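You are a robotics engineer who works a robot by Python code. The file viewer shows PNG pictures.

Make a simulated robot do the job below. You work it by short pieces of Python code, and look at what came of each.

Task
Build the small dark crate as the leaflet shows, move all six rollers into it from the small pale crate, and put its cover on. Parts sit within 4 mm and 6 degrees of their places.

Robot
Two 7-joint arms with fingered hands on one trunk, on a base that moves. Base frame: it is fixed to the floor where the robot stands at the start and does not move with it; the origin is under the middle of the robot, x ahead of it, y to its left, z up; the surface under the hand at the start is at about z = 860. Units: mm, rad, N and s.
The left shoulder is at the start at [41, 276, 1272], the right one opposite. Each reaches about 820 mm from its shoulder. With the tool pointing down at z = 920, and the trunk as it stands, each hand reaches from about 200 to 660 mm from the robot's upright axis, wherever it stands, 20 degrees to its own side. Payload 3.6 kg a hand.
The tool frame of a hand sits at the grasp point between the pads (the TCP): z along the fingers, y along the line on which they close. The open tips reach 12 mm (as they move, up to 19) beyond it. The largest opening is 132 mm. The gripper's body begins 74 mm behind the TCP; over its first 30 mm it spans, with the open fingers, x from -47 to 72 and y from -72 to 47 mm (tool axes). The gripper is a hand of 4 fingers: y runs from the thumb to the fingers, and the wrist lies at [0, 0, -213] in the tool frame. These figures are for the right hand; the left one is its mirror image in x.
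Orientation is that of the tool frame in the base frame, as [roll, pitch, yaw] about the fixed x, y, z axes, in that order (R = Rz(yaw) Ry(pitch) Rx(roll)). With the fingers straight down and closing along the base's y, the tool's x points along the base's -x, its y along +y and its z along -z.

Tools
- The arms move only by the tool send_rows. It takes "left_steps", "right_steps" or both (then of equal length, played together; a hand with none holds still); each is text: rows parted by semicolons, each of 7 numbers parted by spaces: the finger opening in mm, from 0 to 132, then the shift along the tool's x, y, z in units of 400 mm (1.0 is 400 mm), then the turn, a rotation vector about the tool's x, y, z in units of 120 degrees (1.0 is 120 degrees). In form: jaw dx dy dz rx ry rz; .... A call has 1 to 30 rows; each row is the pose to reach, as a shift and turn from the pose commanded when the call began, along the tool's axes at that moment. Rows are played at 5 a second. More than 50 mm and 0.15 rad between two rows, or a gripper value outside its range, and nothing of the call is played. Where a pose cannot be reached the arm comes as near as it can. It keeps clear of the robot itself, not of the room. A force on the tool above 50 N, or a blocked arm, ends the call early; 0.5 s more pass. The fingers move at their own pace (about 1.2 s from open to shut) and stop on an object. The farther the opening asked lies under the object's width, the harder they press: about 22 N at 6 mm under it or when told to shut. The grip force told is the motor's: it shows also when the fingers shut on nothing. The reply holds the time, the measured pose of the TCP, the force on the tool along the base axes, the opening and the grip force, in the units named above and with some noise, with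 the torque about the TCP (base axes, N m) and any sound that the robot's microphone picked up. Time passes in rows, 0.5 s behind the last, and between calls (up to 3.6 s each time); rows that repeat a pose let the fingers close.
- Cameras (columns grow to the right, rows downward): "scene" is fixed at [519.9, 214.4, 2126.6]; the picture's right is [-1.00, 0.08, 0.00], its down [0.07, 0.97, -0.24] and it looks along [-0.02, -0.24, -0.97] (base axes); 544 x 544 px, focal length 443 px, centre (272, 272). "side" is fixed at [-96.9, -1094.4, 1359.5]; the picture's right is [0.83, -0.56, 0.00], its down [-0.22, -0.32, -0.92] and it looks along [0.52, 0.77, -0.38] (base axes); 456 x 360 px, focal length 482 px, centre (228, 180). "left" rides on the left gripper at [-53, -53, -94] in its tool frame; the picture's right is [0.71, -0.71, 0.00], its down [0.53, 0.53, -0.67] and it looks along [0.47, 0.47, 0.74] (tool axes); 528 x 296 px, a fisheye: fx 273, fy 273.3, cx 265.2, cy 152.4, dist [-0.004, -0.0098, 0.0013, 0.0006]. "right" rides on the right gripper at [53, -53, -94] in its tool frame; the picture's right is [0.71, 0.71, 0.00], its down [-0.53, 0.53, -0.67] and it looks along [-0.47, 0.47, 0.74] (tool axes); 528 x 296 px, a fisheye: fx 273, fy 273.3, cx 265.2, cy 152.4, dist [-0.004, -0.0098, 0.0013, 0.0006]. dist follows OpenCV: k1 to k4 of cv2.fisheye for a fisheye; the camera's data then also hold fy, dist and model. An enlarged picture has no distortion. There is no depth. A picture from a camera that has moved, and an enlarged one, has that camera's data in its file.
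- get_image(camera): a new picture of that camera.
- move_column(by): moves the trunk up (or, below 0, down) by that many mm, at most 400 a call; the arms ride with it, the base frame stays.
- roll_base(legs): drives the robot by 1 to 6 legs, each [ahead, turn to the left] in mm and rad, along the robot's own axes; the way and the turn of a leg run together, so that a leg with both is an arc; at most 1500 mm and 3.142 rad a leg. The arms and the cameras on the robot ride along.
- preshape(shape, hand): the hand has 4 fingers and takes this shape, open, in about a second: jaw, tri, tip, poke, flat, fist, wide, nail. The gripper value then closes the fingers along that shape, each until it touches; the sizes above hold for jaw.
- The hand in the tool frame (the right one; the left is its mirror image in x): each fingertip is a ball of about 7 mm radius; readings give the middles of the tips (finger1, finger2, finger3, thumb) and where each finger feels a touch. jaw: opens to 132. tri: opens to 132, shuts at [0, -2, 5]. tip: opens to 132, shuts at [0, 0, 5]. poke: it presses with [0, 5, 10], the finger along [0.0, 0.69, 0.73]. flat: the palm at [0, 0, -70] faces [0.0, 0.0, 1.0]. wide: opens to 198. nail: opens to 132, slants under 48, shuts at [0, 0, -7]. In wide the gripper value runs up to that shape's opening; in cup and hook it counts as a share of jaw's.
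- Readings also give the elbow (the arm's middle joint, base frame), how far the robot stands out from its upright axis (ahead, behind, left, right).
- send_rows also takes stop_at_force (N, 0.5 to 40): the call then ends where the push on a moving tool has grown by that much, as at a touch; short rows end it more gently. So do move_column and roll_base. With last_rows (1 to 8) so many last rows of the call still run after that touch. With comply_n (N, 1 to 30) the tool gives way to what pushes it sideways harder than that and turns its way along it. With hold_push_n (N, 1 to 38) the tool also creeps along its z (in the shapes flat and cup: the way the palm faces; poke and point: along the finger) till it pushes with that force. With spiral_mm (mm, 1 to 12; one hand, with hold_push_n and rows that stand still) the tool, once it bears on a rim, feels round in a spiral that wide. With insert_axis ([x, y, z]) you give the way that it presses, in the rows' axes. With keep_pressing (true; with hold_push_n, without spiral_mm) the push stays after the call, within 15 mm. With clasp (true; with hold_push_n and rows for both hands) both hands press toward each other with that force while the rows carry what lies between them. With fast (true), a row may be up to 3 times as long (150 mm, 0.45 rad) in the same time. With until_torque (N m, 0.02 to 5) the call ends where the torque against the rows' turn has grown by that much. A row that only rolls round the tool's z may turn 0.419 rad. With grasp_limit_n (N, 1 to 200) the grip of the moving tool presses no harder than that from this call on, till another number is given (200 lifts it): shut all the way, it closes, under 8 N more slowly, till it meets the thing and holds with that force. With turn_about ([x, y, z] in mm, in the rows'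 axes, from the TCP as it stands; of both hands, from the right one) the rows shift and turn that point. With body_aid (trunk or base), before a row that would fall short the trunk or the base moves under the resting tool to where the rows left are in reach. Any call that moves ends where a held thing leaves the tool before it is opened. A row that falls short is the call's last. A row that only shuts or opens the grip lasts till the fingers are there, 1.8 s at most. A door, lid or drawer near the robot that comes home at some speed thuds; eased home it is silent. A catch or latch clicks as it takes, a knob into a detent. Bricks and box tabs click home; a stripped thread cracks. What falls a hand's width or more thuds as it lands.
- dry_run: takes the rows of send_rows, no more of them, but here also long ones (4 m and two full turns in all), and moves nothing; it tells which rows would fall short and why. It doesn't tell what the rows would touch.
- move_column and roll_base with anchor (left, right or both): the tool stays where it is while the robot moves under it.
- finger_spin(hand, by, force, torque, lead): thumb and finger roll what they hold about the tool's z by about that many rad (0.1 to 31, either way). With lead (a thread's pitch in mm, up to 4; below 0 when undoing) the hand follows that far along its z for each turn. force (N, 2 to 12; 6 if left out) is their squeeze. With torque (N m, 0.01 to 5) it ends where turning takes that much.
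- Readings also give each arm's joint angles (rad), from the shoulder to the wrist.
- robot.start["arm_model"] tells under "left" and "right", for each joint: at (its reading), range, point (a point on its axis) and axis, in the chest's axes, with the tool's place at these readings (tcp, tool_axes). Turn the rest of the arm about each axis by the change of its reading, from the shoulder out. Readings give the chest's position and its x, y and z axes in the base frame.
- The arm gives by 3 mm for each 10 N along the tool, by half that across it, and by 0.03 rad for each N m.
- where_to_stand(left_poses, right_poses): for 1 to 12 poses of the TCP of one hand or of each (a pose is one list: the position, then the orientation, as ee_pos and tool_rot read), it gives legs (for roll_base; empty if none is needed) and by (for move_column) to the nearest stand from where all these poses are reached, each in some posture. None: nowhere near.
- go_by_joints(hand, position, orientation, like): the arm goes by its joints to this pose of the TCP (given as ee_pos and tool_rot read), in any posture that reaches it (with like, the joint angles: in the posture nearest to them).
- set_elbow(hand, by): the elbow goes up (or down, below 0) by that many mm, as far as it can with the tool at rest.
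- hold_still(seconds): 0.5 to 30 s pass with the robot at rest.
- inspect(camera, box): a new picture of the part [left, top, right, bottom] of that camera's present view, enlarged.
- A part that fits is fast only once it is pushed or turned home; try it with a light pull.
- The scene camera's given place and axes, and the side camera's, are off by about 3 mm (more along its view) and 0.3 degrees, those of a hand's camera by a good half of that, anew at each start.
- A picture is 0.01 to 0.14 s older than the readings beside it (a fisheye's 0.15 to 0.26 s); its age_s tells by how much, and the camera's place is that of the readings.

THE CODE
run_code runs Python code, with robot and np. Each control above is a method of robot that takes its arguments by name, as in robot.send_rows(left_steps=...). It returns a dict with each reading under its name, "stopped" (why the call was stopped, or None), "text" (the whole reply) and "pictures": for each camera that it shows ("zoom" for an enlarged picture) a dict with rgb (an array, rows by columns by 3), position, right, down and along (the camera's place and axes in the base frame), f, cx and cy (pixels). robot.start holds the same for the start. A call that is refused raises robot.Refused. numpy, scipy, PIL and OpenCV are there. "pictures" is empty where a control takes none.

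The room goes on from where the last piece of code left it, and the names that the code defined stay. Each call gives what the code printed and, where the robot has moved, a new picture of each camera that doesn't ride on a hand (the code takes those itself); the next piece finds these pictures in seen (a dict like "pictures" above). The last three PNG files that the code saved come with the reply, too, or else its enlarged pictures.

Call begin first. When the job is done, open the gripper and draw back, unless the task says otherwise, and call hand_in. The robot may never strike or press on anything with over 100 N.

Request:
begin()

```text
The code runs in /workdir/runs/start0.
time: 0.0
left_ee_pos: [418.3, -31.3, 1154.3]
left_tool_rot: [-3.141, 0.001, 3.141]
left_force: [-0.9, 0.2, 0.2]
left_wrist_torque: [-0.04, -0.04, 0.03]
left_width: 131.8
left_grasp_force: 0.1
left_shape: jaw
left_fingertips: [[-72.9, 0.0, 4.5], [0.1, 73.4, 4.8], [72.8, -0.8, 5.0], [-0.3, -72.5, 4.5]]
left_joint angles: [1.765, 0.365, -1.206, 1.415, -1.386, 1.672, -0.147]
left_elbow: [346.1, 243.2, 1334.7]
right_ee_pos: [287.8, -388.3, 1218.8]
right_tool_rot: [-3.141, -0.003, -3.139]
right_force: [-0.5, 0.6, 0.3]
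right_wrist_torque: [0.0, -0.02, 0.01]
right_width: 131.7
right_grasp_force: 0.1
right_shape: jaw
right_fingertips: [[71.8, 0.7, 4.3], [-0.6, 71.9, 4.8], [-72.3, -0.7, 4.5], [-0.2, -73.7, 5.2]]
right_joint angles: [0.096, 2.115, 0.279, 2.147, 2.222, -1.555, -0.918]
right_elbow: [40.5, -547.8, 1417.2]
trunk travel left (down, up): [-525.0, 151.0]
robot x, y, heading: [-1.3, 2.3, -0.0]
stands out: [498.0, 258.0, 343.0, 624.0]
chest position: [2.4, -1.3, 1247.6]
chest axes: [[1.0, 0.0, -0.0073], [0.0, 1.0, 0.0001], [0.0073, -0.0001, 1.0]]
at 0 s; pictures: scene, side
```

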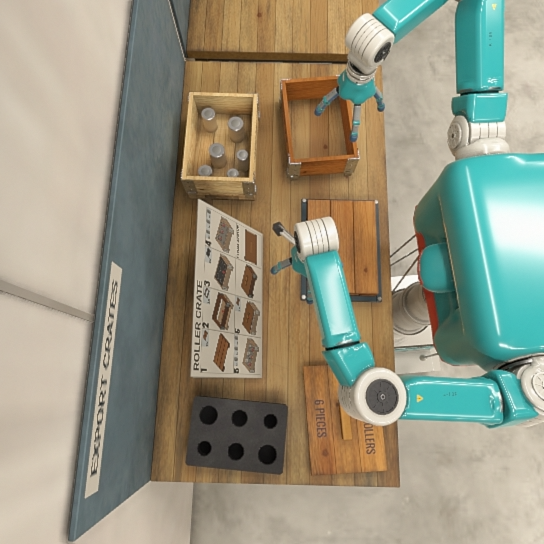

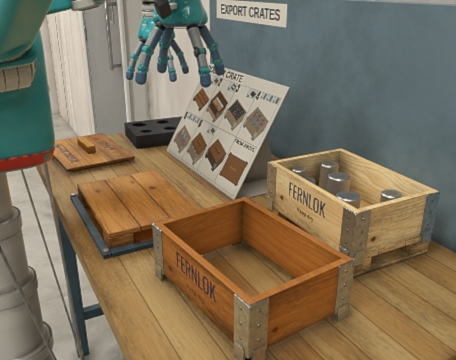

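```python
from PIL import Image
import json
print(robot.start.keys())
print(robot.start['arm_model'])
def save(p, name, scale=1):
    im = Image.fromarray(p['rgb'] if isinstance(p, dict) else p)
    if scale!=1: im = im.resize((int(im.width*scale), int(im.height*scale)), Image.LANCZOS)
    im.save(name)
r = robot.inspect(camera='scene', box=[180,195,280,385])
p=r['pictures']['zoom']; print(p['rgb'].shape, {k:v for k,v in p.items() if k!='rgb'})
save(np.ascontiguousarray(np.rot90(p['rgb'],-1)),'a.png')
r = robot.inspect(camera='side', box=[160,60,300,205])
save(r['pictures']['zoom'],'b.png')
r = robot.get_image(camera='left')
save(r['pictures']['left'],'c.png',2)
print(r['text'])
```

```text
dict_keys(['stopped', 'text', 'time', 'left_ee_pos', 'left_tool_rot', 'left_force', 'left_wrist_torque', 'left_width', 'left_grasp_force', 'left_shape', 'left_fingertips', 'left_joint angles', 'left_elbow', 'right_ee_pos', 'right_tool_rot', 'right_force', 'right_wrist_torque', 'right_width', 'right_grasp_force', 'right_shape', 'right_fingertips', 'right_joint angles', 'right_elbow', 'trunk travel left (down, up)', 'robot x, y, heading', 'stands out', 'chest position', 'chest axes', 'pictures', 'arm_model'])
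{'left': {'at': [1.76366, 0.36565, -1.20567, 1.41459, -1.38649, 1.67115, -0.14591], 'range': [[-1.15192, 2.96706], [-0.40143, 2.56563], [-2.56563, 2.56563], [0.03491, 2.51327], [-2.86234, 2.86234], [-2.00713, 2.00713], [-3.00197, 3.00197]], 'point': [[19.1, 214.6, 1.5], [38.8, 275.6, 24.4], [130.5, 276.2, 43.4], [344.1, 248.4, 89.7], [385.6, 162.4, 104.6], [413.8, -30.4, 124.4], [414.2, -30.4, 69.4]], 'axis': [[0.0002, -0.9554, -0.2955], [-0.1924, -0.29, 0.9375], [-0.9792, -0.0061, -0.2028], [0.2028, -0.0709, -0.9767], [-0.144, 0.9844, -0.1013], [0.9893, 0.1455, 0.0072], [-0.0073, 0.0001, 1.0]], 'slides': [False, False, False, False, False, False, False], 'tcp': [415.4, -30.4, -88.4], 'tool_axes': [[-1.0, -0.0002, -0.0073], [-0.0002, 1.0, -0.0001], [0.0073, -0.0001, -1.0]]}, 'right': {'at': [0.09652, 2.11499, 0.27925, 2.14745, 2.22233, -1.55491, -0.91717], 'range': [[-1.15192, 2.96706], [-0.40143, 2.56563], [-2.56563, 2.56563], [0.03491, 2.51327], [-2.86234, 2.86234], [-2.00713, 2.00713], [-3.00197, 3.00197]], 'point': [[19.1, -214.5, 1.5], [21.0, -282.5, 1.6], [18.8, -362.6, 50.0], [40.8, -544.6, 172.2], [128.1, -506.7, 189.1], [283.4, -387.4, 187.1], [283.8, -387.4, 132.1]], 'axis': [[-0.0002, -0.9553, 0.2956], [-0.9953, -0.0285, -0.0928], [-0.0237, -0.8559, 0.5166], [-0.3649, 0.4885, 0.7926], [0.7931, 0.609, -0.0102], [0.609, -0.7931, 0.0042], [0.0071, 0.0001, -1.0]], 'slides': [False, False, False, False, False, False, False], 'tcp': [284.9, -387.4, -25.8], 'tool_axes': [[-1.0, -0.0013, -0.0071], [-0.0013, 1.0, 0.0001], [0.0071, 0.0001, -1.0]]}}
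(544, 544, 3) {'position': array([ 519.9,  214.4, 2126.6]), 'right': array([-0.9971,  0.0759,  0.    ]), 'down': array([ 0.0736,  0.9669, -0.2444]), 'along': array([-0.0186, -0.2437, -0.9697]), 'f': 1269.6, 'cx': 392.3, 'cy': 220.5, 'age_s': 0.085}
taken
at 0 s; pictures: a.png, b.png, c.png
```

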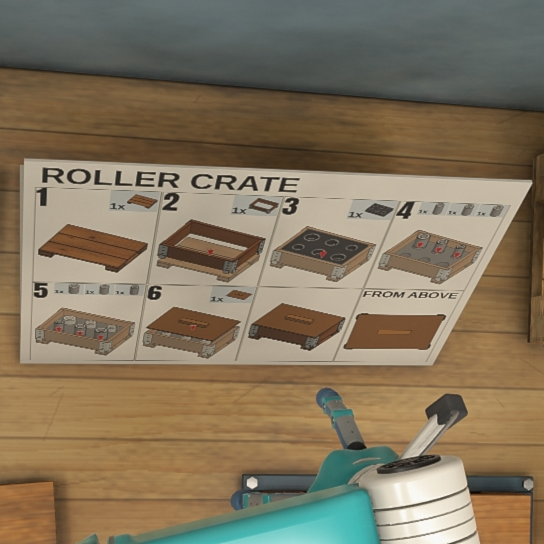

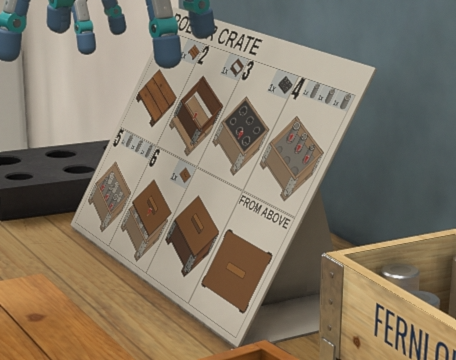

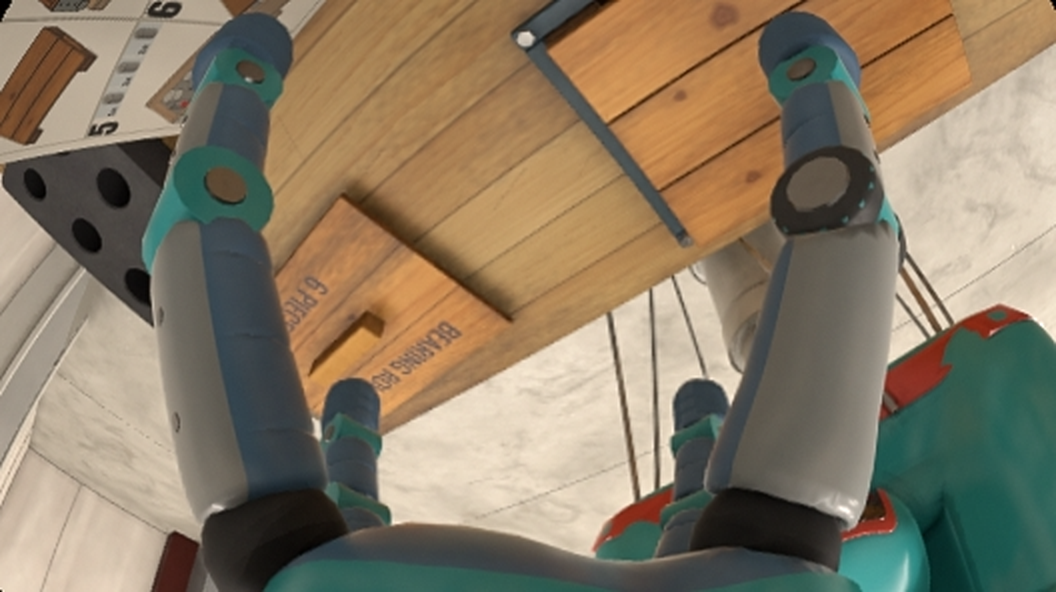

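```python
def zoom(cam, box, name=None, rot=0, scale=1):
    r = robot.inspect(camera=cam, box=box)
    p = r['pictures']['zoom']
    if name:
        save(np.ascontiguousarray(np.rot90(p['rgb'],rot)), name, scale)
    return p
zoom('scene',[195,285,275,380],'a.png',-1,2)
zoom('scene',[195,200,275,295],'b.png',-1,2)
zoom('side',[165,70,295,200],'c.png',0,2.5)
```

```text
at 0 s; pictures: a.png, b.png, c.png
```

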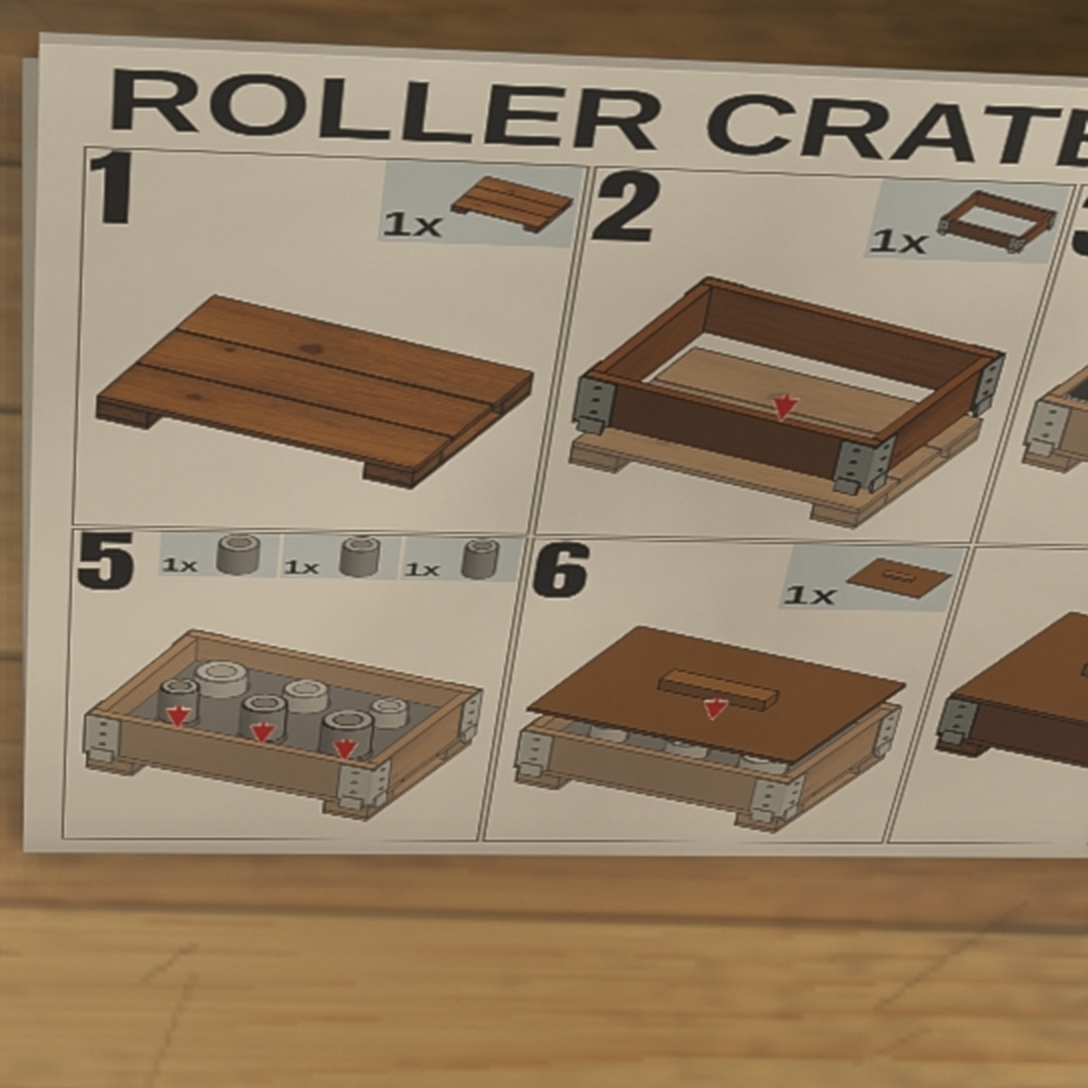

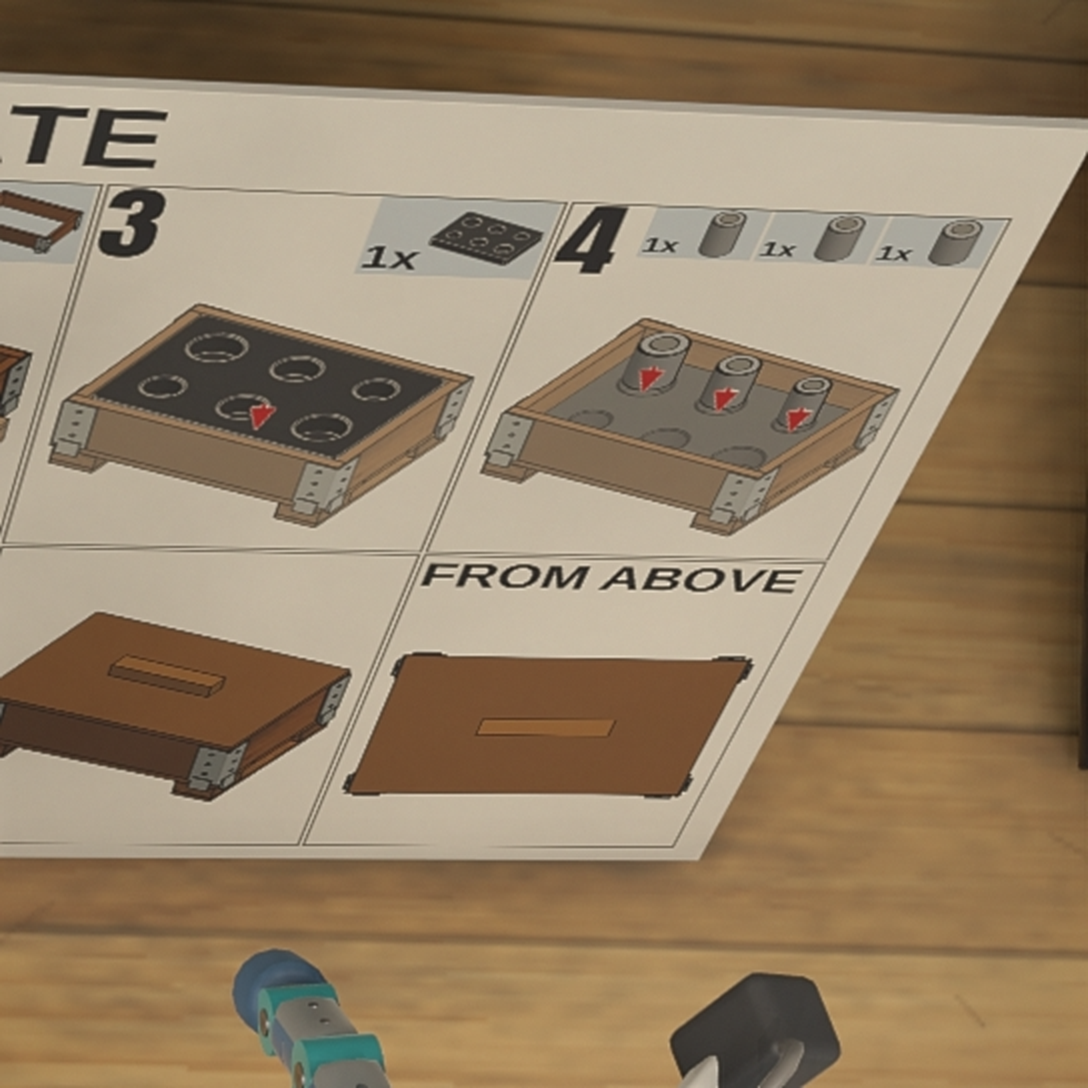

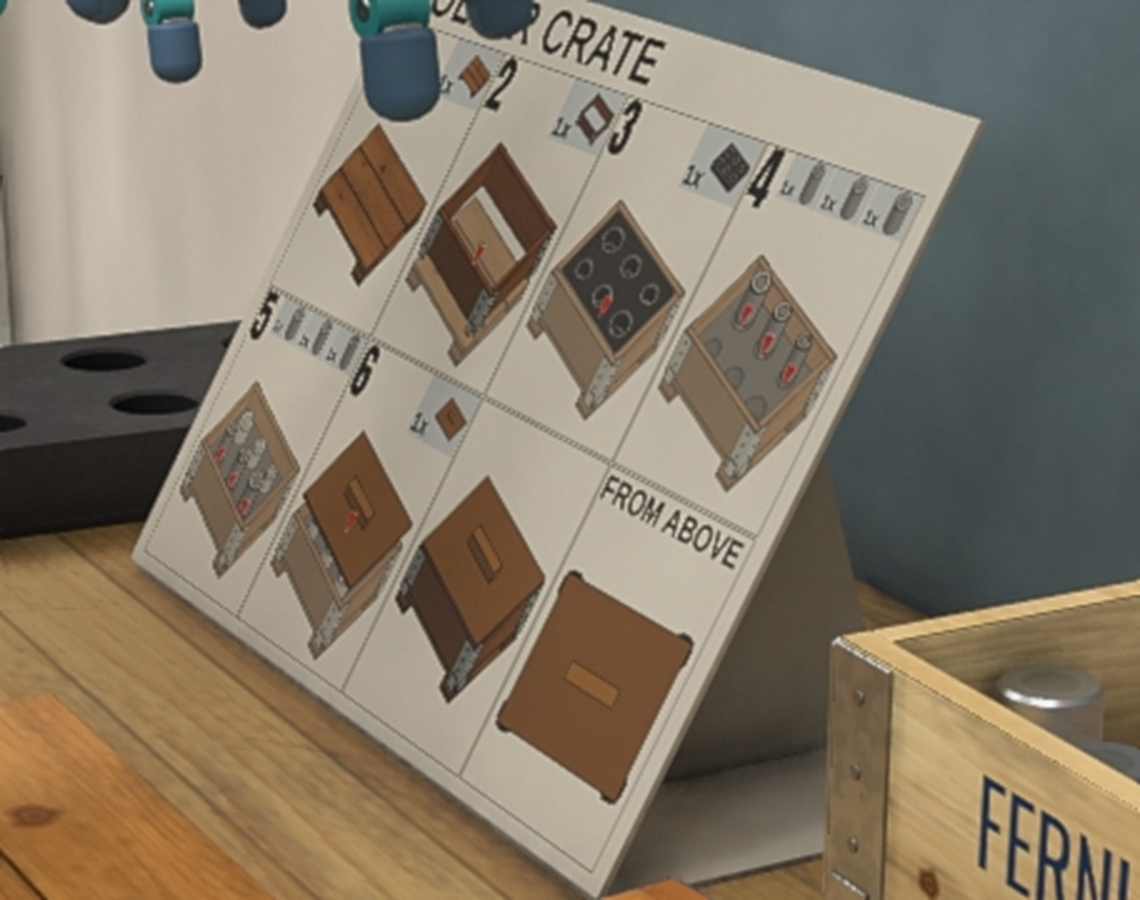

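```python
zoom('scene',[165,80,285,210],'a.png',-1,2)
zoom('scene',[175,380,300,490],'b.png',-1,2)
zoom('scene',[265,65,385,190],'c.png',-1,2)
```

```text
at 0 s; pictures: a.png, b.png, c.png
```

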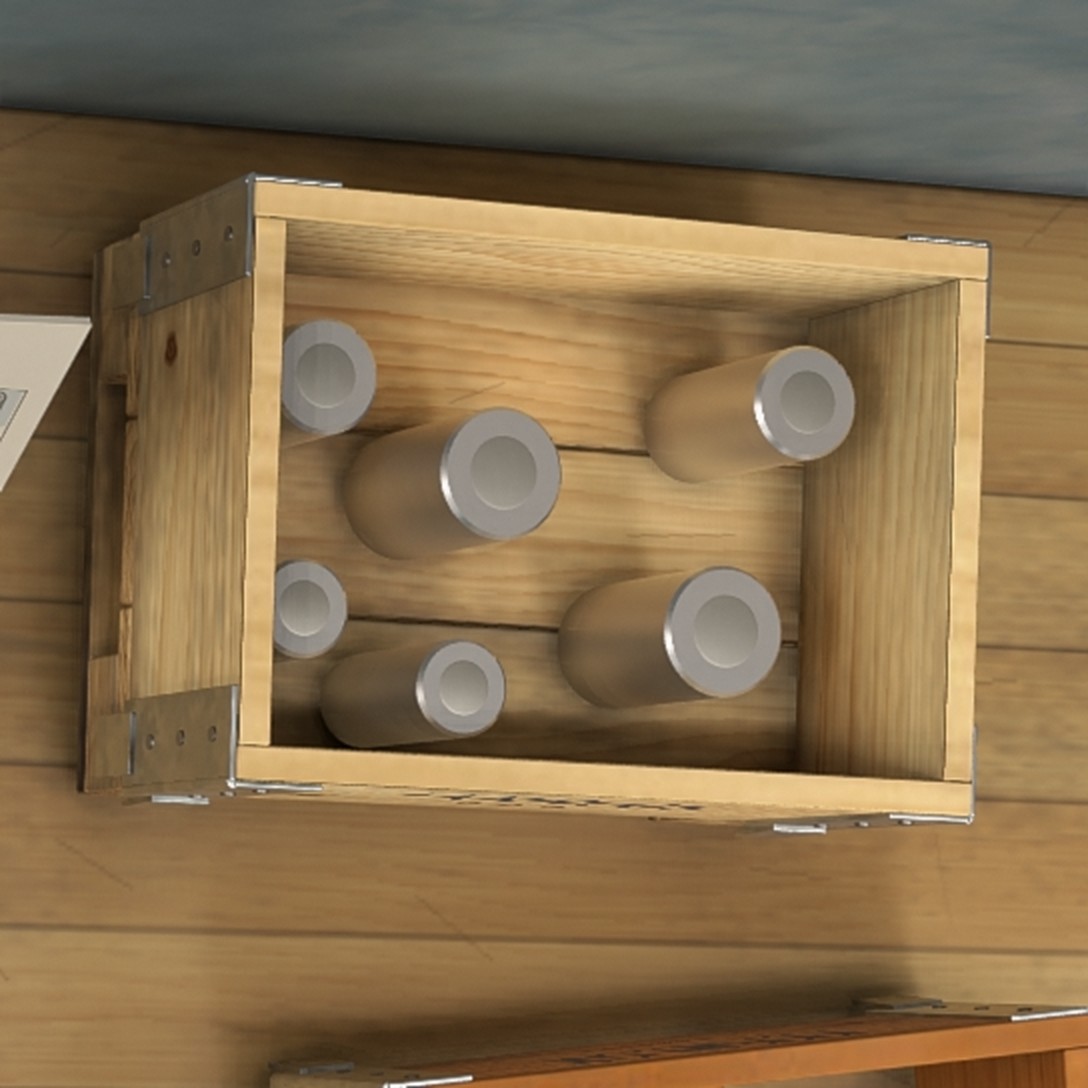

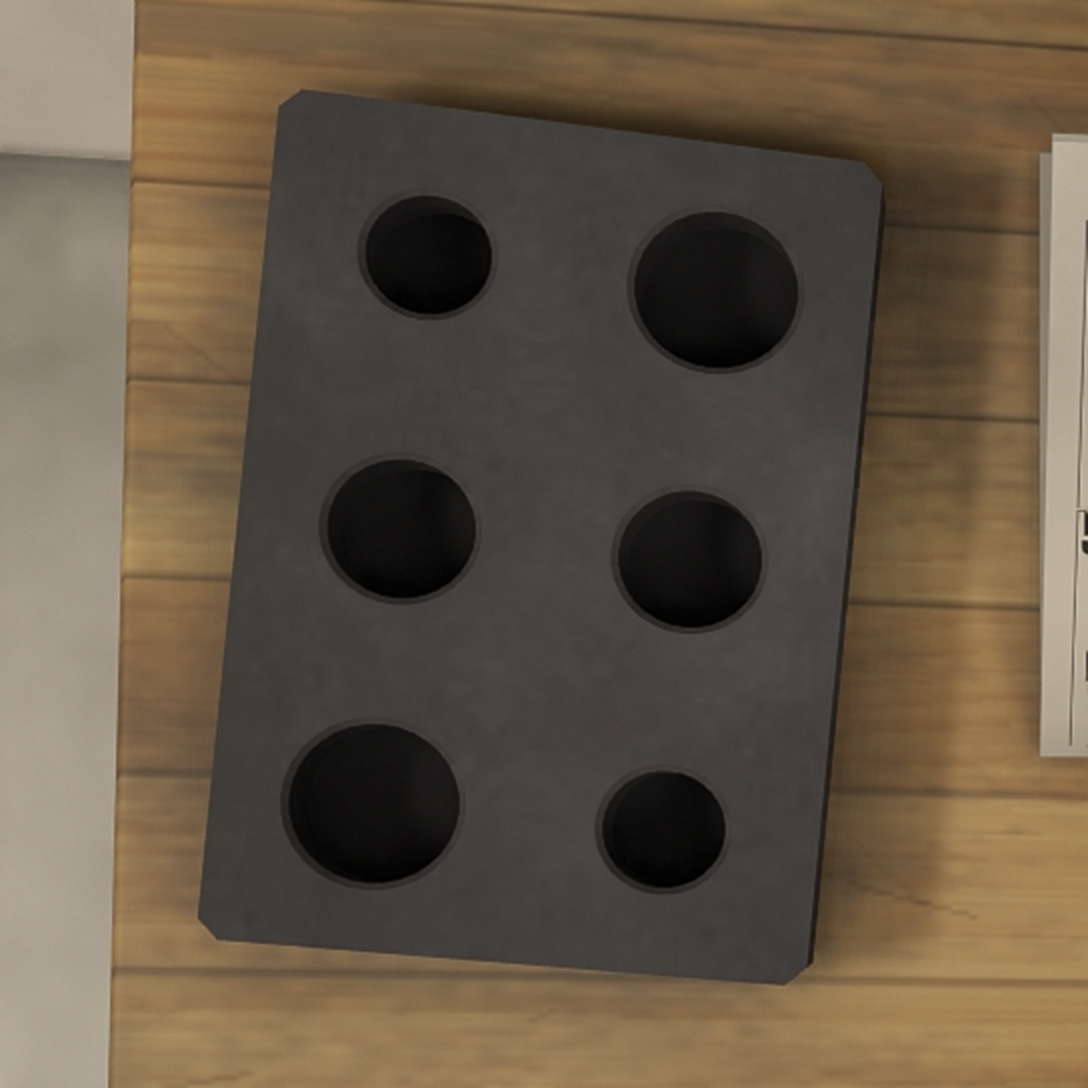

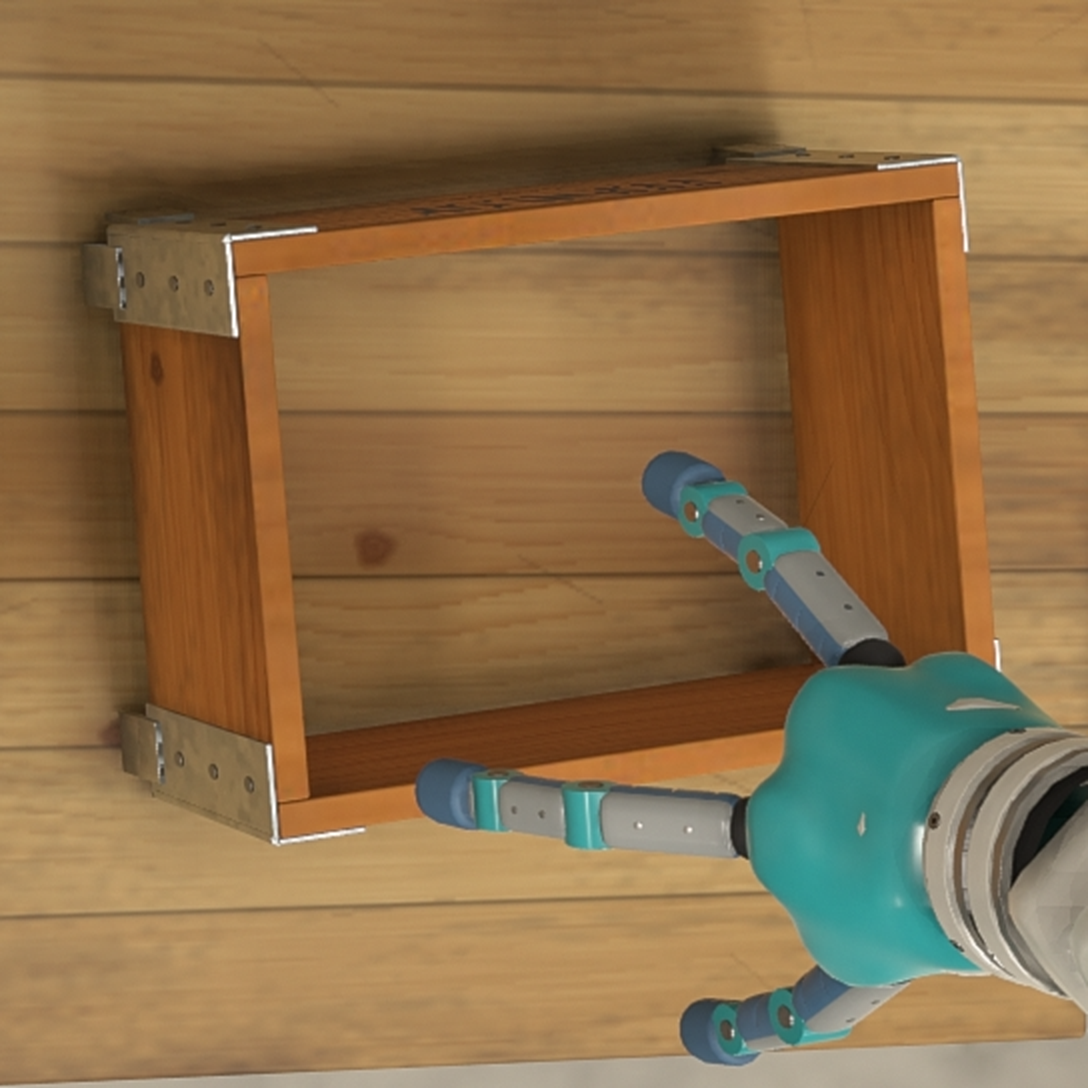

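```python
zoom('side',[140,185,370,360],'a.png',0,2.5)
zoom('side',[40,110,200,270],'b.png',0,2.5)
zoom('side',[255,135,455,290],'c.png',0,2.5)
```

```text
at 0 s; pictures: a.png, b.png, c.png
```

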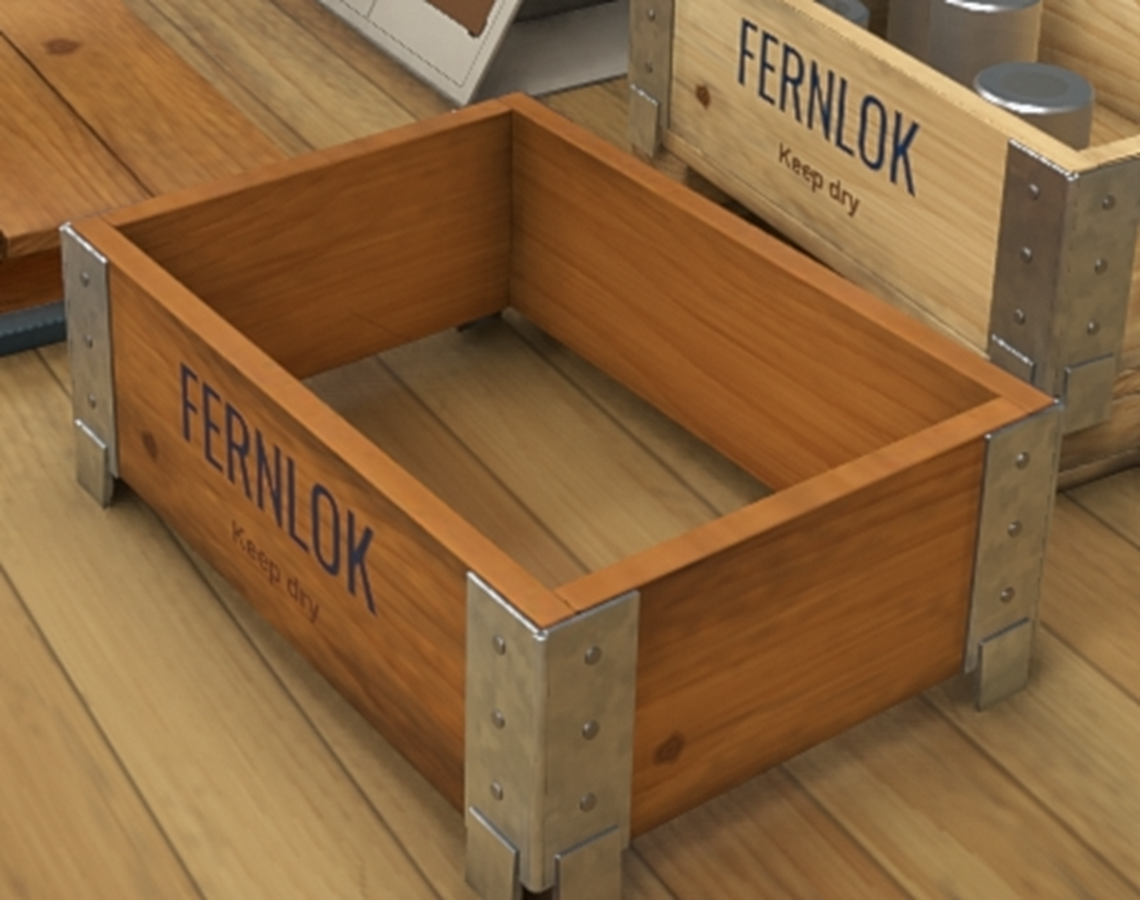

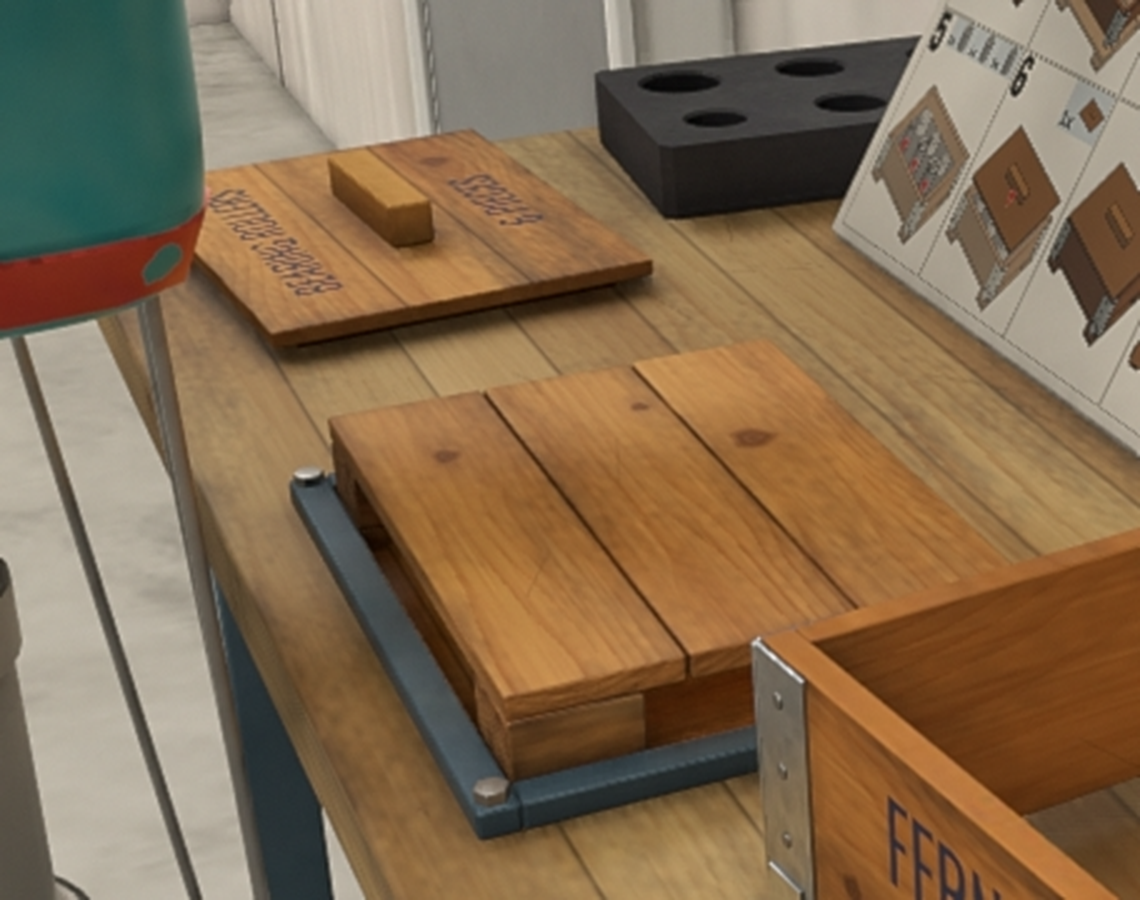

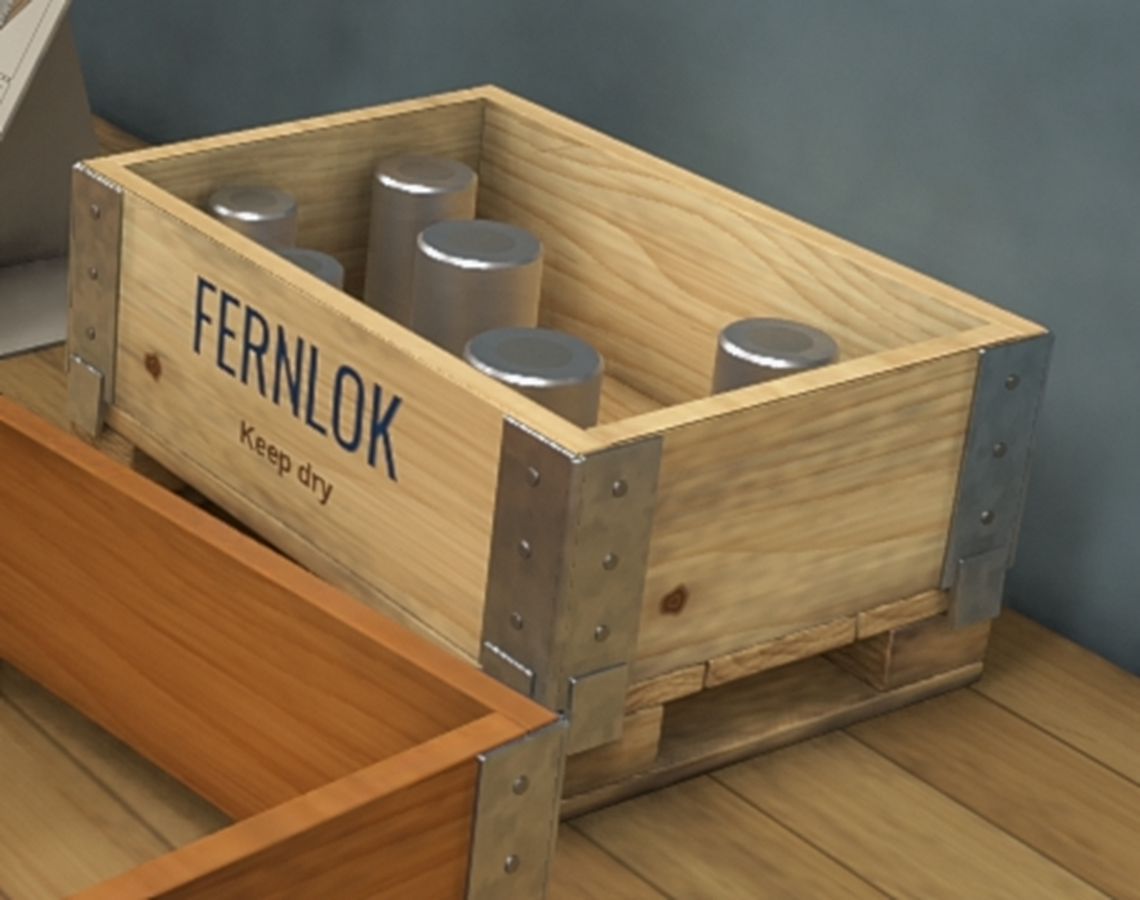

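```python
from scipy.spatial.transform import Rotation as Rot, Slerp
from scipy.optimize import least_squares
import cv2
np.set_printoptions(precision=2, suppress=True, linewidth=160)
def cam_R(p):
    return np.array([p['right'],p['down'],p['along']],float)
def ray(p,u,v):
    if 'dist' in p and p.get('dist') is not None:
        K=np.array([[p['f'],0,p['cx']],[0,p.get('fy',p['f']),p['cy']],[0,0,1.]])
        x,y=cv2.fisheye.undistortPoints(np.array([[[u,v]]],float),K,np.array(p['dist'],float))[0,0]
    else:
        x=(u-p['cx'])/p['f']; y=(v-p['cy'])/p['f']
    d=cam_R(p).T@np.array([x,y,1.]); return np.array(p['position'],float), d/np.linalg.norm(d)
def proj(p,X):
    X=np.atleast_2d(np.array(X,float))
    c=(X-np.array(p['position']))@cam_R(p).T
    if 'dist' in p and p.get('dist') is not None:
        r=np.hypot(c[:,0],c[:,1]); th=np.arctan2(r,c[:,2]); k=p['dist']
        td=th*(1+k[0]*th**2+k[1]*th**4+k[2]*th**6+k[3]*th**8)
        return np.c_[p['cx']+p['f']*td*c[:,0]/r, p['cy']+p.get('fy',p['f'])*td*c[:,1]/r]
    return np.c_[p['cx']+p['f']*c[:,0]/c[:,2], p['cy']+p['f']*c[:,1]/c[:,2]]
def onz(p,u,v,z):
    o,d=ray(p,u,v); return o+d*(z-o[2])/d[2]
def tri(*obs):
    A=np.zeros((3,3)); b=np.zeros(3); rs=[]
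    for p,u,v in obs:
        o,d=ray(p,u,v); M=np.eye(3)-np.outer(d,d); A+=M; b+=M@o; rs.append((o,M))
    X=np.linalg.solve(A,b)
    return X, np.array([np.linalg.norm(M@(X-o)) for o,M in rs])
def view(p, rot=0, scale=1):
    """picture turned (rot=-1: clockwise) and scaled, with matching camera data (pixel centres at +0.5 convention)"""
    q=dict(p); im=p['rgb']
    if rot==-1:
        H=im.shape[0]
        im=np.ascontiguousarray(np.rot90(im,-1))
        q['right']=-np.array(p['down']); q['down']=np.array(p['right'])
        q['cx']=H-p['cy']; q['cy']=p['cx']
    if scale!=1:
        im=np.array(Image.fromarray(im).resize((int(im.shape[1]*scale),int(im.shape[0]*scale)),Image.LANCZOS))
        q['f']=q['f']*scale; q['cx']*=scale; q['cy']*=scale
        if 'fy' in q: q['fy']*=scale
    q['rgb']=im
    return q
def Z(cam,box,name=None,rot=None,scale=2):
    if rot is None: rot=-1 if cam=='scene' else 0
    p=view(robot.inspect(camera=cam,box=box)['pictures']['zoom'],rot,scale)
    if name: save(p,name)
    return p
S_pale=Z('scene',[165,80,285,210]); S_foam=Z('scene',[175,380,300,490]); S_col=Z('scene',[265,65,385,190])
D_col=Z('side',[140,185,370,360],scale=2.5); D_pal=Z('side',[40,110,200,270],scale=2.5); D_pale=Z('side',[255,135,455,290],scale=2.5)
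print('collar far-left', tri((S_col,226,237),(D_col,517,92)))
print('collar far-right', tri((S_col,960,158),(D_col,1060,402)))
print('collar near-left', tri((S_col,276,843),(D_col,63,228)))
print('pale far-left', tri((S_pale,250,176),(D_pale,490,84)))
print('pale far-right', tri((S_pale,990,243),(D_pale,1052,332)))
print('pale near-right', tri((S_pale,972,821),(D_pale,580,460)))
print('pale near-left', tri((S_pale,232,785),(D_pale,75,165)))
for n,a,b in [('FL',(325,376),(425,173)),('FM',(502,473),(480,242)),('FR',(806,402),(778,340)),('NL',(303,608),(253,201)),('NR',(724,631),(534,353))]:
    print(n,tri((S_pale,*a),(D_pale,*b)))
print('foam hole NR',tri((S_foam,663,828),(D_pal,715,118)))
print('foam hole NL',tri((S_foam,374,803),(D_pal,680,82)))
print('foam hole ML',tri((S_foam,401,528),(D_pal,810,67)))
print('foam hole MR',tri((S_foam,690,558),(D_pal,852,102)))
print(robot.start['pictures']['scene'].keys(), robot.start['pictures']['scene']['cx'])
```

```text
collar far-left (array([ 419.58, -393.14,  961.58]), array([3.06, 3.06]))
collar far-right (array([ 423.55, -675.32,  961.93]), array([2.76, 2.76]))
collar near-left (array([ 217.15, -397.04,  961.33]), array([2.45, 2.45]))
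pale far-left (array([ 729.1 , -351.17,  992.68]), array([1.83, 1.83]))
pale far-right (array([ 698.35, -632.09,  991.92]), array([2.23, 2.23]))
pale near-right (array([ 496.59, -610.07,  991.93]), array([1.85, 1.85]))
pale near-left (array([ 527.57, -329.72,  992.24]), array([1.88, 1.88]))
FL (array([ 663.53, -381.5 ,  976.71]), array([2.13, 2.13]))
FM (array([ 627.8 , -445.34,  976.87]), array([2.07, 2.07]))
FR (array([ 647.2 , -565.  ,  976.86]), array([2.31, 2.31]))
NL (array([ 585.6 , -367.37,  977.12]), array([2.03, 2.03]))
NR (array([ 568.97, -526.65,  977.24]), array([2.06, 2.06]))
foam hole NR (array([530.22, 310.12, 902.83]), array([1.92, 1.92]))
foam hole NL (array([544.16, 390.47, 903.04]), array([1.41, 1.41]))
foam hole ML (array([624.95, 376.87, 902.94]), array([1.43, 1.43]))
foam hole MR (array([611.48, 296.02, 902.54]), array([1.34, 1.34]))
dict_keys(['position', 'right', 'down', 'along', 'f', 'cx', 'cy', 'age_s', 'rgb']) 272.0
at 0 s; pictures: 017_zoom.png, 018_zoom.png, 019_zoom.png
```

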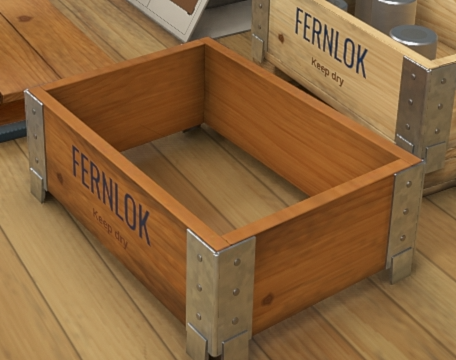

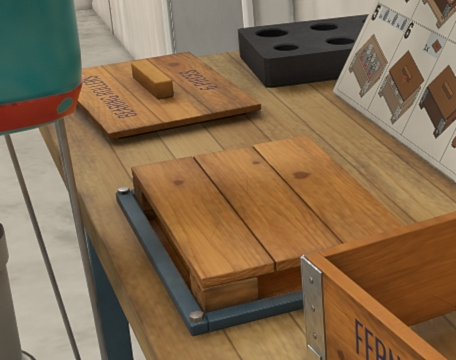

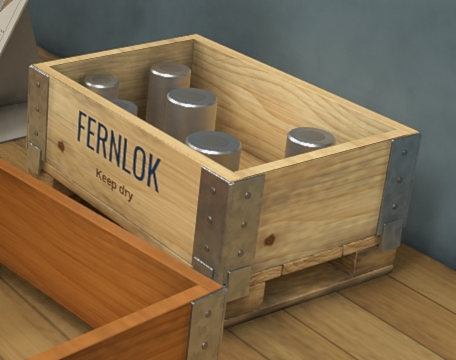

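```python
ST=dict(robot.start)
def upd(r):
    for k,v in r.items():
        if k not in('pictures',): ST[k]=v
    return r
def pose(h):
    return np.array(ST[h+'_ee_pos'],float), Rot.from_euler('xyz',ST[h+'_tool_rot'])
def down(yaw_deg=0):
    """tool straight down; yaw 0: tool y along base +y"""
    return Rot.from_euler('z',np.radians(yaw_deg))*Rot.from_matrix(np.diag([-1.,1,-1]))
JAW={'left':132.,'right':132.}
def mkrows(h, wps, n_list, jaws):
    p0,R0=pose(h); rows=[]; pa,Ra=p0,R0
    for (pb,Rb),n,j in zip(wps,n_list,jaws):
        rv=(Ra.inv()*Rb).as_rotvec()
        for i in range(1,n+1):
            t=i/n; p=pa+(np.array(pb)-pa)*t; R=Ra*Rot.from_rotvec(rv*t)
            d=R0.inv().apply(p-p0)/400; w=(R0.inv()*R).as_rotvec()/np.radians(120)
            rows.append('%.1f %.5f %.5f %.5f %.5f %.5f %.5f'%(j,*d,*w))
        pa,Ra=np.array(pb,float),Rb
    return rows
def brief(r=None,hs=('left','right')):
    for h in hs:
        p,R=pose(h); zt=R.apply([0,0,1]); yt=R.apply([0,1,0])
        print(h,'pos',p,'yaw %.1f'%np.degrees(np.arctan2(-yt[0],yt[1])),'zaxis',np.round(zt*1000).astype(int),'F',ST[h+'_force'],'T',ST[h+'_wrist_torque'],'w',ST[h+'_width'],'g',ST[h+'_grasp_force'])
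    if r is not None:
        if r.get('stopped'): print('STOPPED:',r['stopped'])
        extra=[l for l in r['text'].split('\n') if not l.startswith(('left_ee','left_tool','left_force','left_wrist','left_width','left_grasp','left_shape','left_fingertips','left_joint','left_elbow','right_ee','right_tool','right_force','right_wrist','right_width','right_grasp','right_shape','right_fingertips','right_joint','right_elbow','time','trunk travel','robot x','stands out','chest'))]
        if extra: print('  >>',' | '.join(extra))
def go(left=None,right=None,jl=None,jr=None,step=35,rstep=0.12,hold=0,dry=False,quiet=False,**kw):
    """left/right: (pos,R) or list of such; R None keeps it"""
    T={}
    for h,t in(('left',left),('right',right)):
        if t is None: continue
        if not isinstance(t,list): t=[t]
        out=[]; pa,Ra=pose(h)
        for p,R in t:
            p=pa if p is None else np.array(p,float); R=Ra if R is None else R
            out.append((p,R)); pa,Ra=p,R
        T[h]=out
    m=len(next(iter(T.values()))); ns=[1]*m
    for h,t in T.items():
        pa,Ra=pose(h)
        for i,(p,R) in enumerate(t):
            ns[i]=max(ns[i],int(np.ceil(np.linalg.norm(p-pa)/step)),int(np.ceil((Ra.inv()*R).magnitude()/rstep))); pa,Ra=p,R
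    args={}
    for h,j in(('left',jl),('right',jr)):
        if h in T:
            jj=JAW[h] if j is None else j
            if not dry: JAW[h]=jj
            rows=mkrows(h,T[h],ns,[jj]*m); rows+= [rows[-1]]*hold
            assert len(rows)<=30, len(rows)
            args[h+'_steps']='; '.join(rows)
    if dry:
        r=robot.dry_run(**args); print(r['text']); return r
    r=upd(robot.send_rows(**args,**kw))
    if not quiet: brief(r,tuple(T))
    elif r.get('stopped'): print('STOPPED',r['stopped'])
    return r
def rel(h,d): 
    return (pose(h)[0]+np.array(d,float),None)
def grip(jl=None,jr=None,n=2,**kw):
    args={}
    for h,j in(('left',jl),('right',jr)):
        if j is not None:
            JAW[h]=j; args[h+'_steps']='; '.join(['%.1f 0 0 0 0 0 0'%j]*n)
    r=upd(robot.send_rows(**args,**kw)); brief(r,tuple(k[:-6] for k in args)); return r
def tips(h):
    p,R=pose(h); return p+R.apply(np.array(ST[h+'_fingertips']))
r=go(left=([380,150,1180],down(0)))
print(r['text']); print(r['pictures'].keys())
for sh in ['tip','tri','nail','wide','jaw']:
    r=upd(robot.preshape(shape=sh,hand='left')); print(sh,r['left_fingertips'],r['left_width'])
    if sh in('tip','tri'):
        r=grip(jl=40); print(r['left_fingertips'])
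JAW['left']=132
```

```text
left pos [ 378.4  151.1 1183.4] yaw -0.0 zaxis [    0    -1 -1000] F [-0.1, -0.7, -1.0] T [0.0, 0.01, 0.0] w 131.8 g 0.2
  >> left joints allow a turn about the tool's z of: [2.793, -3.316]
time: 2.3
left_ee_pos: [378.4, 151.1, 1183.4]
left_tool_rot: [-3.141, 0.0, 3.141]
left_force: [-0.1, -0.7, -1.0]
left_wrist_torque: [0.0, 0.01, 0.0]
left_width: 131.8
left_grasp_force: 0.2
left_shape: jaw
left_fingertips: [[-72.9, 0.0, 4.5], [0.1, 73.4, 4.8], [72.8, -0.8, 5.0], [-0.3, -72.5, 4.5]]
left_joint angles: [1.621, 0.939, -1.077, 1.97, -1.265, 1.735, -0.154]
left_elbow: [307.3, 427.8, 1343.7]
right_ee_pos: [289.2, -387.7, 1218.3]
right_tool_rot: [-3.141, -0.003, -3.139]
right_force: [-1.0, 0.3, -0.4]
right_wrist_torque: [-0.01, 0.06, -0.02]
right_width: 131.7
right_grasp_force: 0.0
right_shape: jaw
right_fingertips: [[71.8, 0.7, 4.3], [-0.6, 71.9, 4.8], [-72.3, -0.7, 4.5], [-0.2, -73.7, 5.2]]
right_joint angles: [0.096, 2.114, 0.279, 2.149, 2.222, -1.553, -0.916]
right_elbow: [40.5, -547.8, 1417.2]
left joints allow a turn about the tool's z of: [2.793, -3.316]
trunk travel left (down, up): [-525.0, 151.0]
robot x, y, heading: [-1.3, 2.3, -0.0]
stands out: [459.0, 258.0, 489.0, 624.0]
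chest position: [2.4, -1.3, 1247.6]
chest axes: [[1.0, 0.0, -0.0073], [0.0, 1.0, 0.0001], [0.0073, -0.0001, 1.0]]
dict_keys([])
tip [[-93.6, -0.5, -7.2], [0.1, 73.4, 4.8], [93.6, -0.1, -8.3], [-0.3, -72.5, 4.5]] 131.8
left pos [ 378.1  151.3 1183.7] yaw -0.0 zaxis [    0    -1 -1000] F [0.1, 0.2, 0.3] T [-0.01, -0.02, 0.01] w 40.4 g 0.2
  >> left_mean force: [0.18, 0.05, 0.0] | right_mean force: [-0.18, -0.09, 0.07] | left joints allow a turn about the tool's z of: [2.793, -3.316]
[[-93.6, -0.5, -7.2], [0.5, 26.9, 5.0], [93.6, -0.1, -8.3], [0.1, -25.7, 5.0]]
tri [[-68.6, 0.3, 8.4], [-0.3, 70.4, 6.8], [69.1, -0.3, 8.3], [0.7, -72.2, 5.7]] 131.5
left pos [ 378.1  151.3 1183.7] yaw -0.0 zaxis [    0    -1 -1000] F [-1.1, -0.4, 0.4] T [-0.02, 0.0, 0.02] w 40.6 g 0.1
  >> left_mean force: [0.06, 0.01, 0.1] | right_mean force: [0.02, 0.04, 0.16] | left joints allow a turn about the tool's z of: [2.793, -3.316]
[[-26.2, 0.3, 4.9], [-0.3, 26.1, 4.8], [26.4, 0.8, 5.5], [0.4, -25.7, 5.2]]
nail [[-93.1, 0.2, -6.2], [0.7, 71.2, 6.8], [92.8, -0.1, -6.5], [-0.1, -72.2, 5.7]] 131.2
wide [[-104.2, 0.0, -17.8], [-0.3, 104.4, -16.9], [103.8, -0.7, -17.3], [-0.2, -103.8, -17.6]] 195.3
jaw [[-69.5, -0.6, 8.1], [0.3, 74.4, 3.2], [69.6, 0.5, 8.1], [-0.1, -73.0, 4.1]] 131.9
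at 12 s; pictures: scene, side
```

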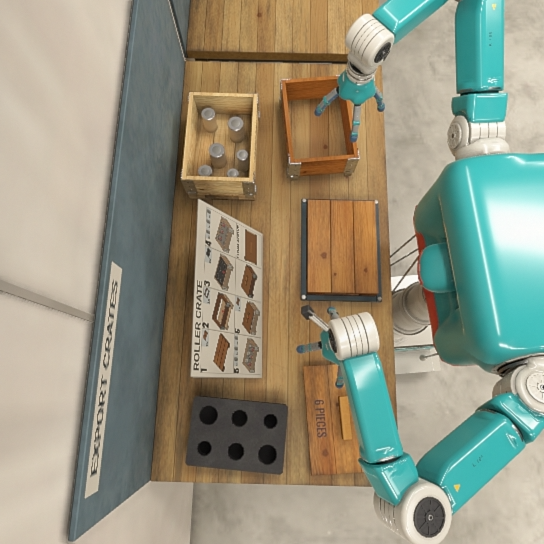

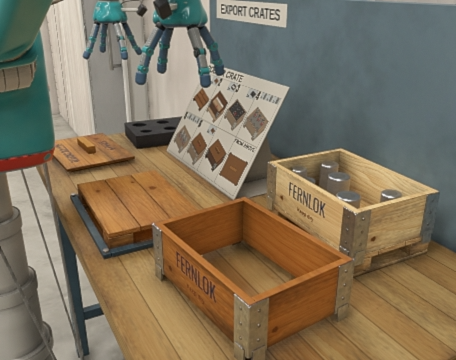

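```python
S_pal=Z('scene',[285,190,400,310],'a.png')
Z('scene',[370,240,480,400],'b.png')
def P(p,R): return list(map(float,p))+list(map(float,R.as_euler('xyz')))
r=robot.where_to_stand(left_poses=[P([320,-400,945],down(0)),P([320,-400,1050],down(0)),P([320,0,1050],down(0)),P([320,0,975],down(0))],right_poses=[P([320,-670,945],down(0)),P([320,-670,1050],down(0)),P([320,-270,1050],down(0)),P([320,-270,975],down(0))])
print(r)
r=robot.where_to_stand(right_poses=[P([663,-381,960],down(0)),P([647,-565,960],down(0)),P([360,-60,970],down(0))]); print(r)
r=robot.where_to_stand(left_poses=[P([618,336,890],down(0)),P([320,-130,930],down(90))]); print(r)
```

```text
{'stopped': None, 'text': 'legs: [[0.0, -1.571], [300.0, 0.0], [0.0, 1.571]]\nby: 0.0', 'legs': [[0.0, -1.571], [300.0, 0.0], [0.0, 1.571]], 'by': 0.0, 'pictures': {}}
{'stopped': None, 'text': 'legs: [[0.0, -1.571], [225.0, 0.0], [0.0, 2.618]]\nby: 0.0', 'legs': [[0.0, -1.571], [225.0, 0.0], [0.0, 2.618]], 'by': 0.0, 'pictures': {}}
{'stopped': None, 'text': 'legs: [[75.0, 0.0], [0.0, -0.262]]\nby: -100.0', 'legs': [[75.0, 0.0], [0.0, -0.262]], 'by': -100.0, 'pictures': {}}
at 12 s; pictures: scene, side, a.png, b.png
```

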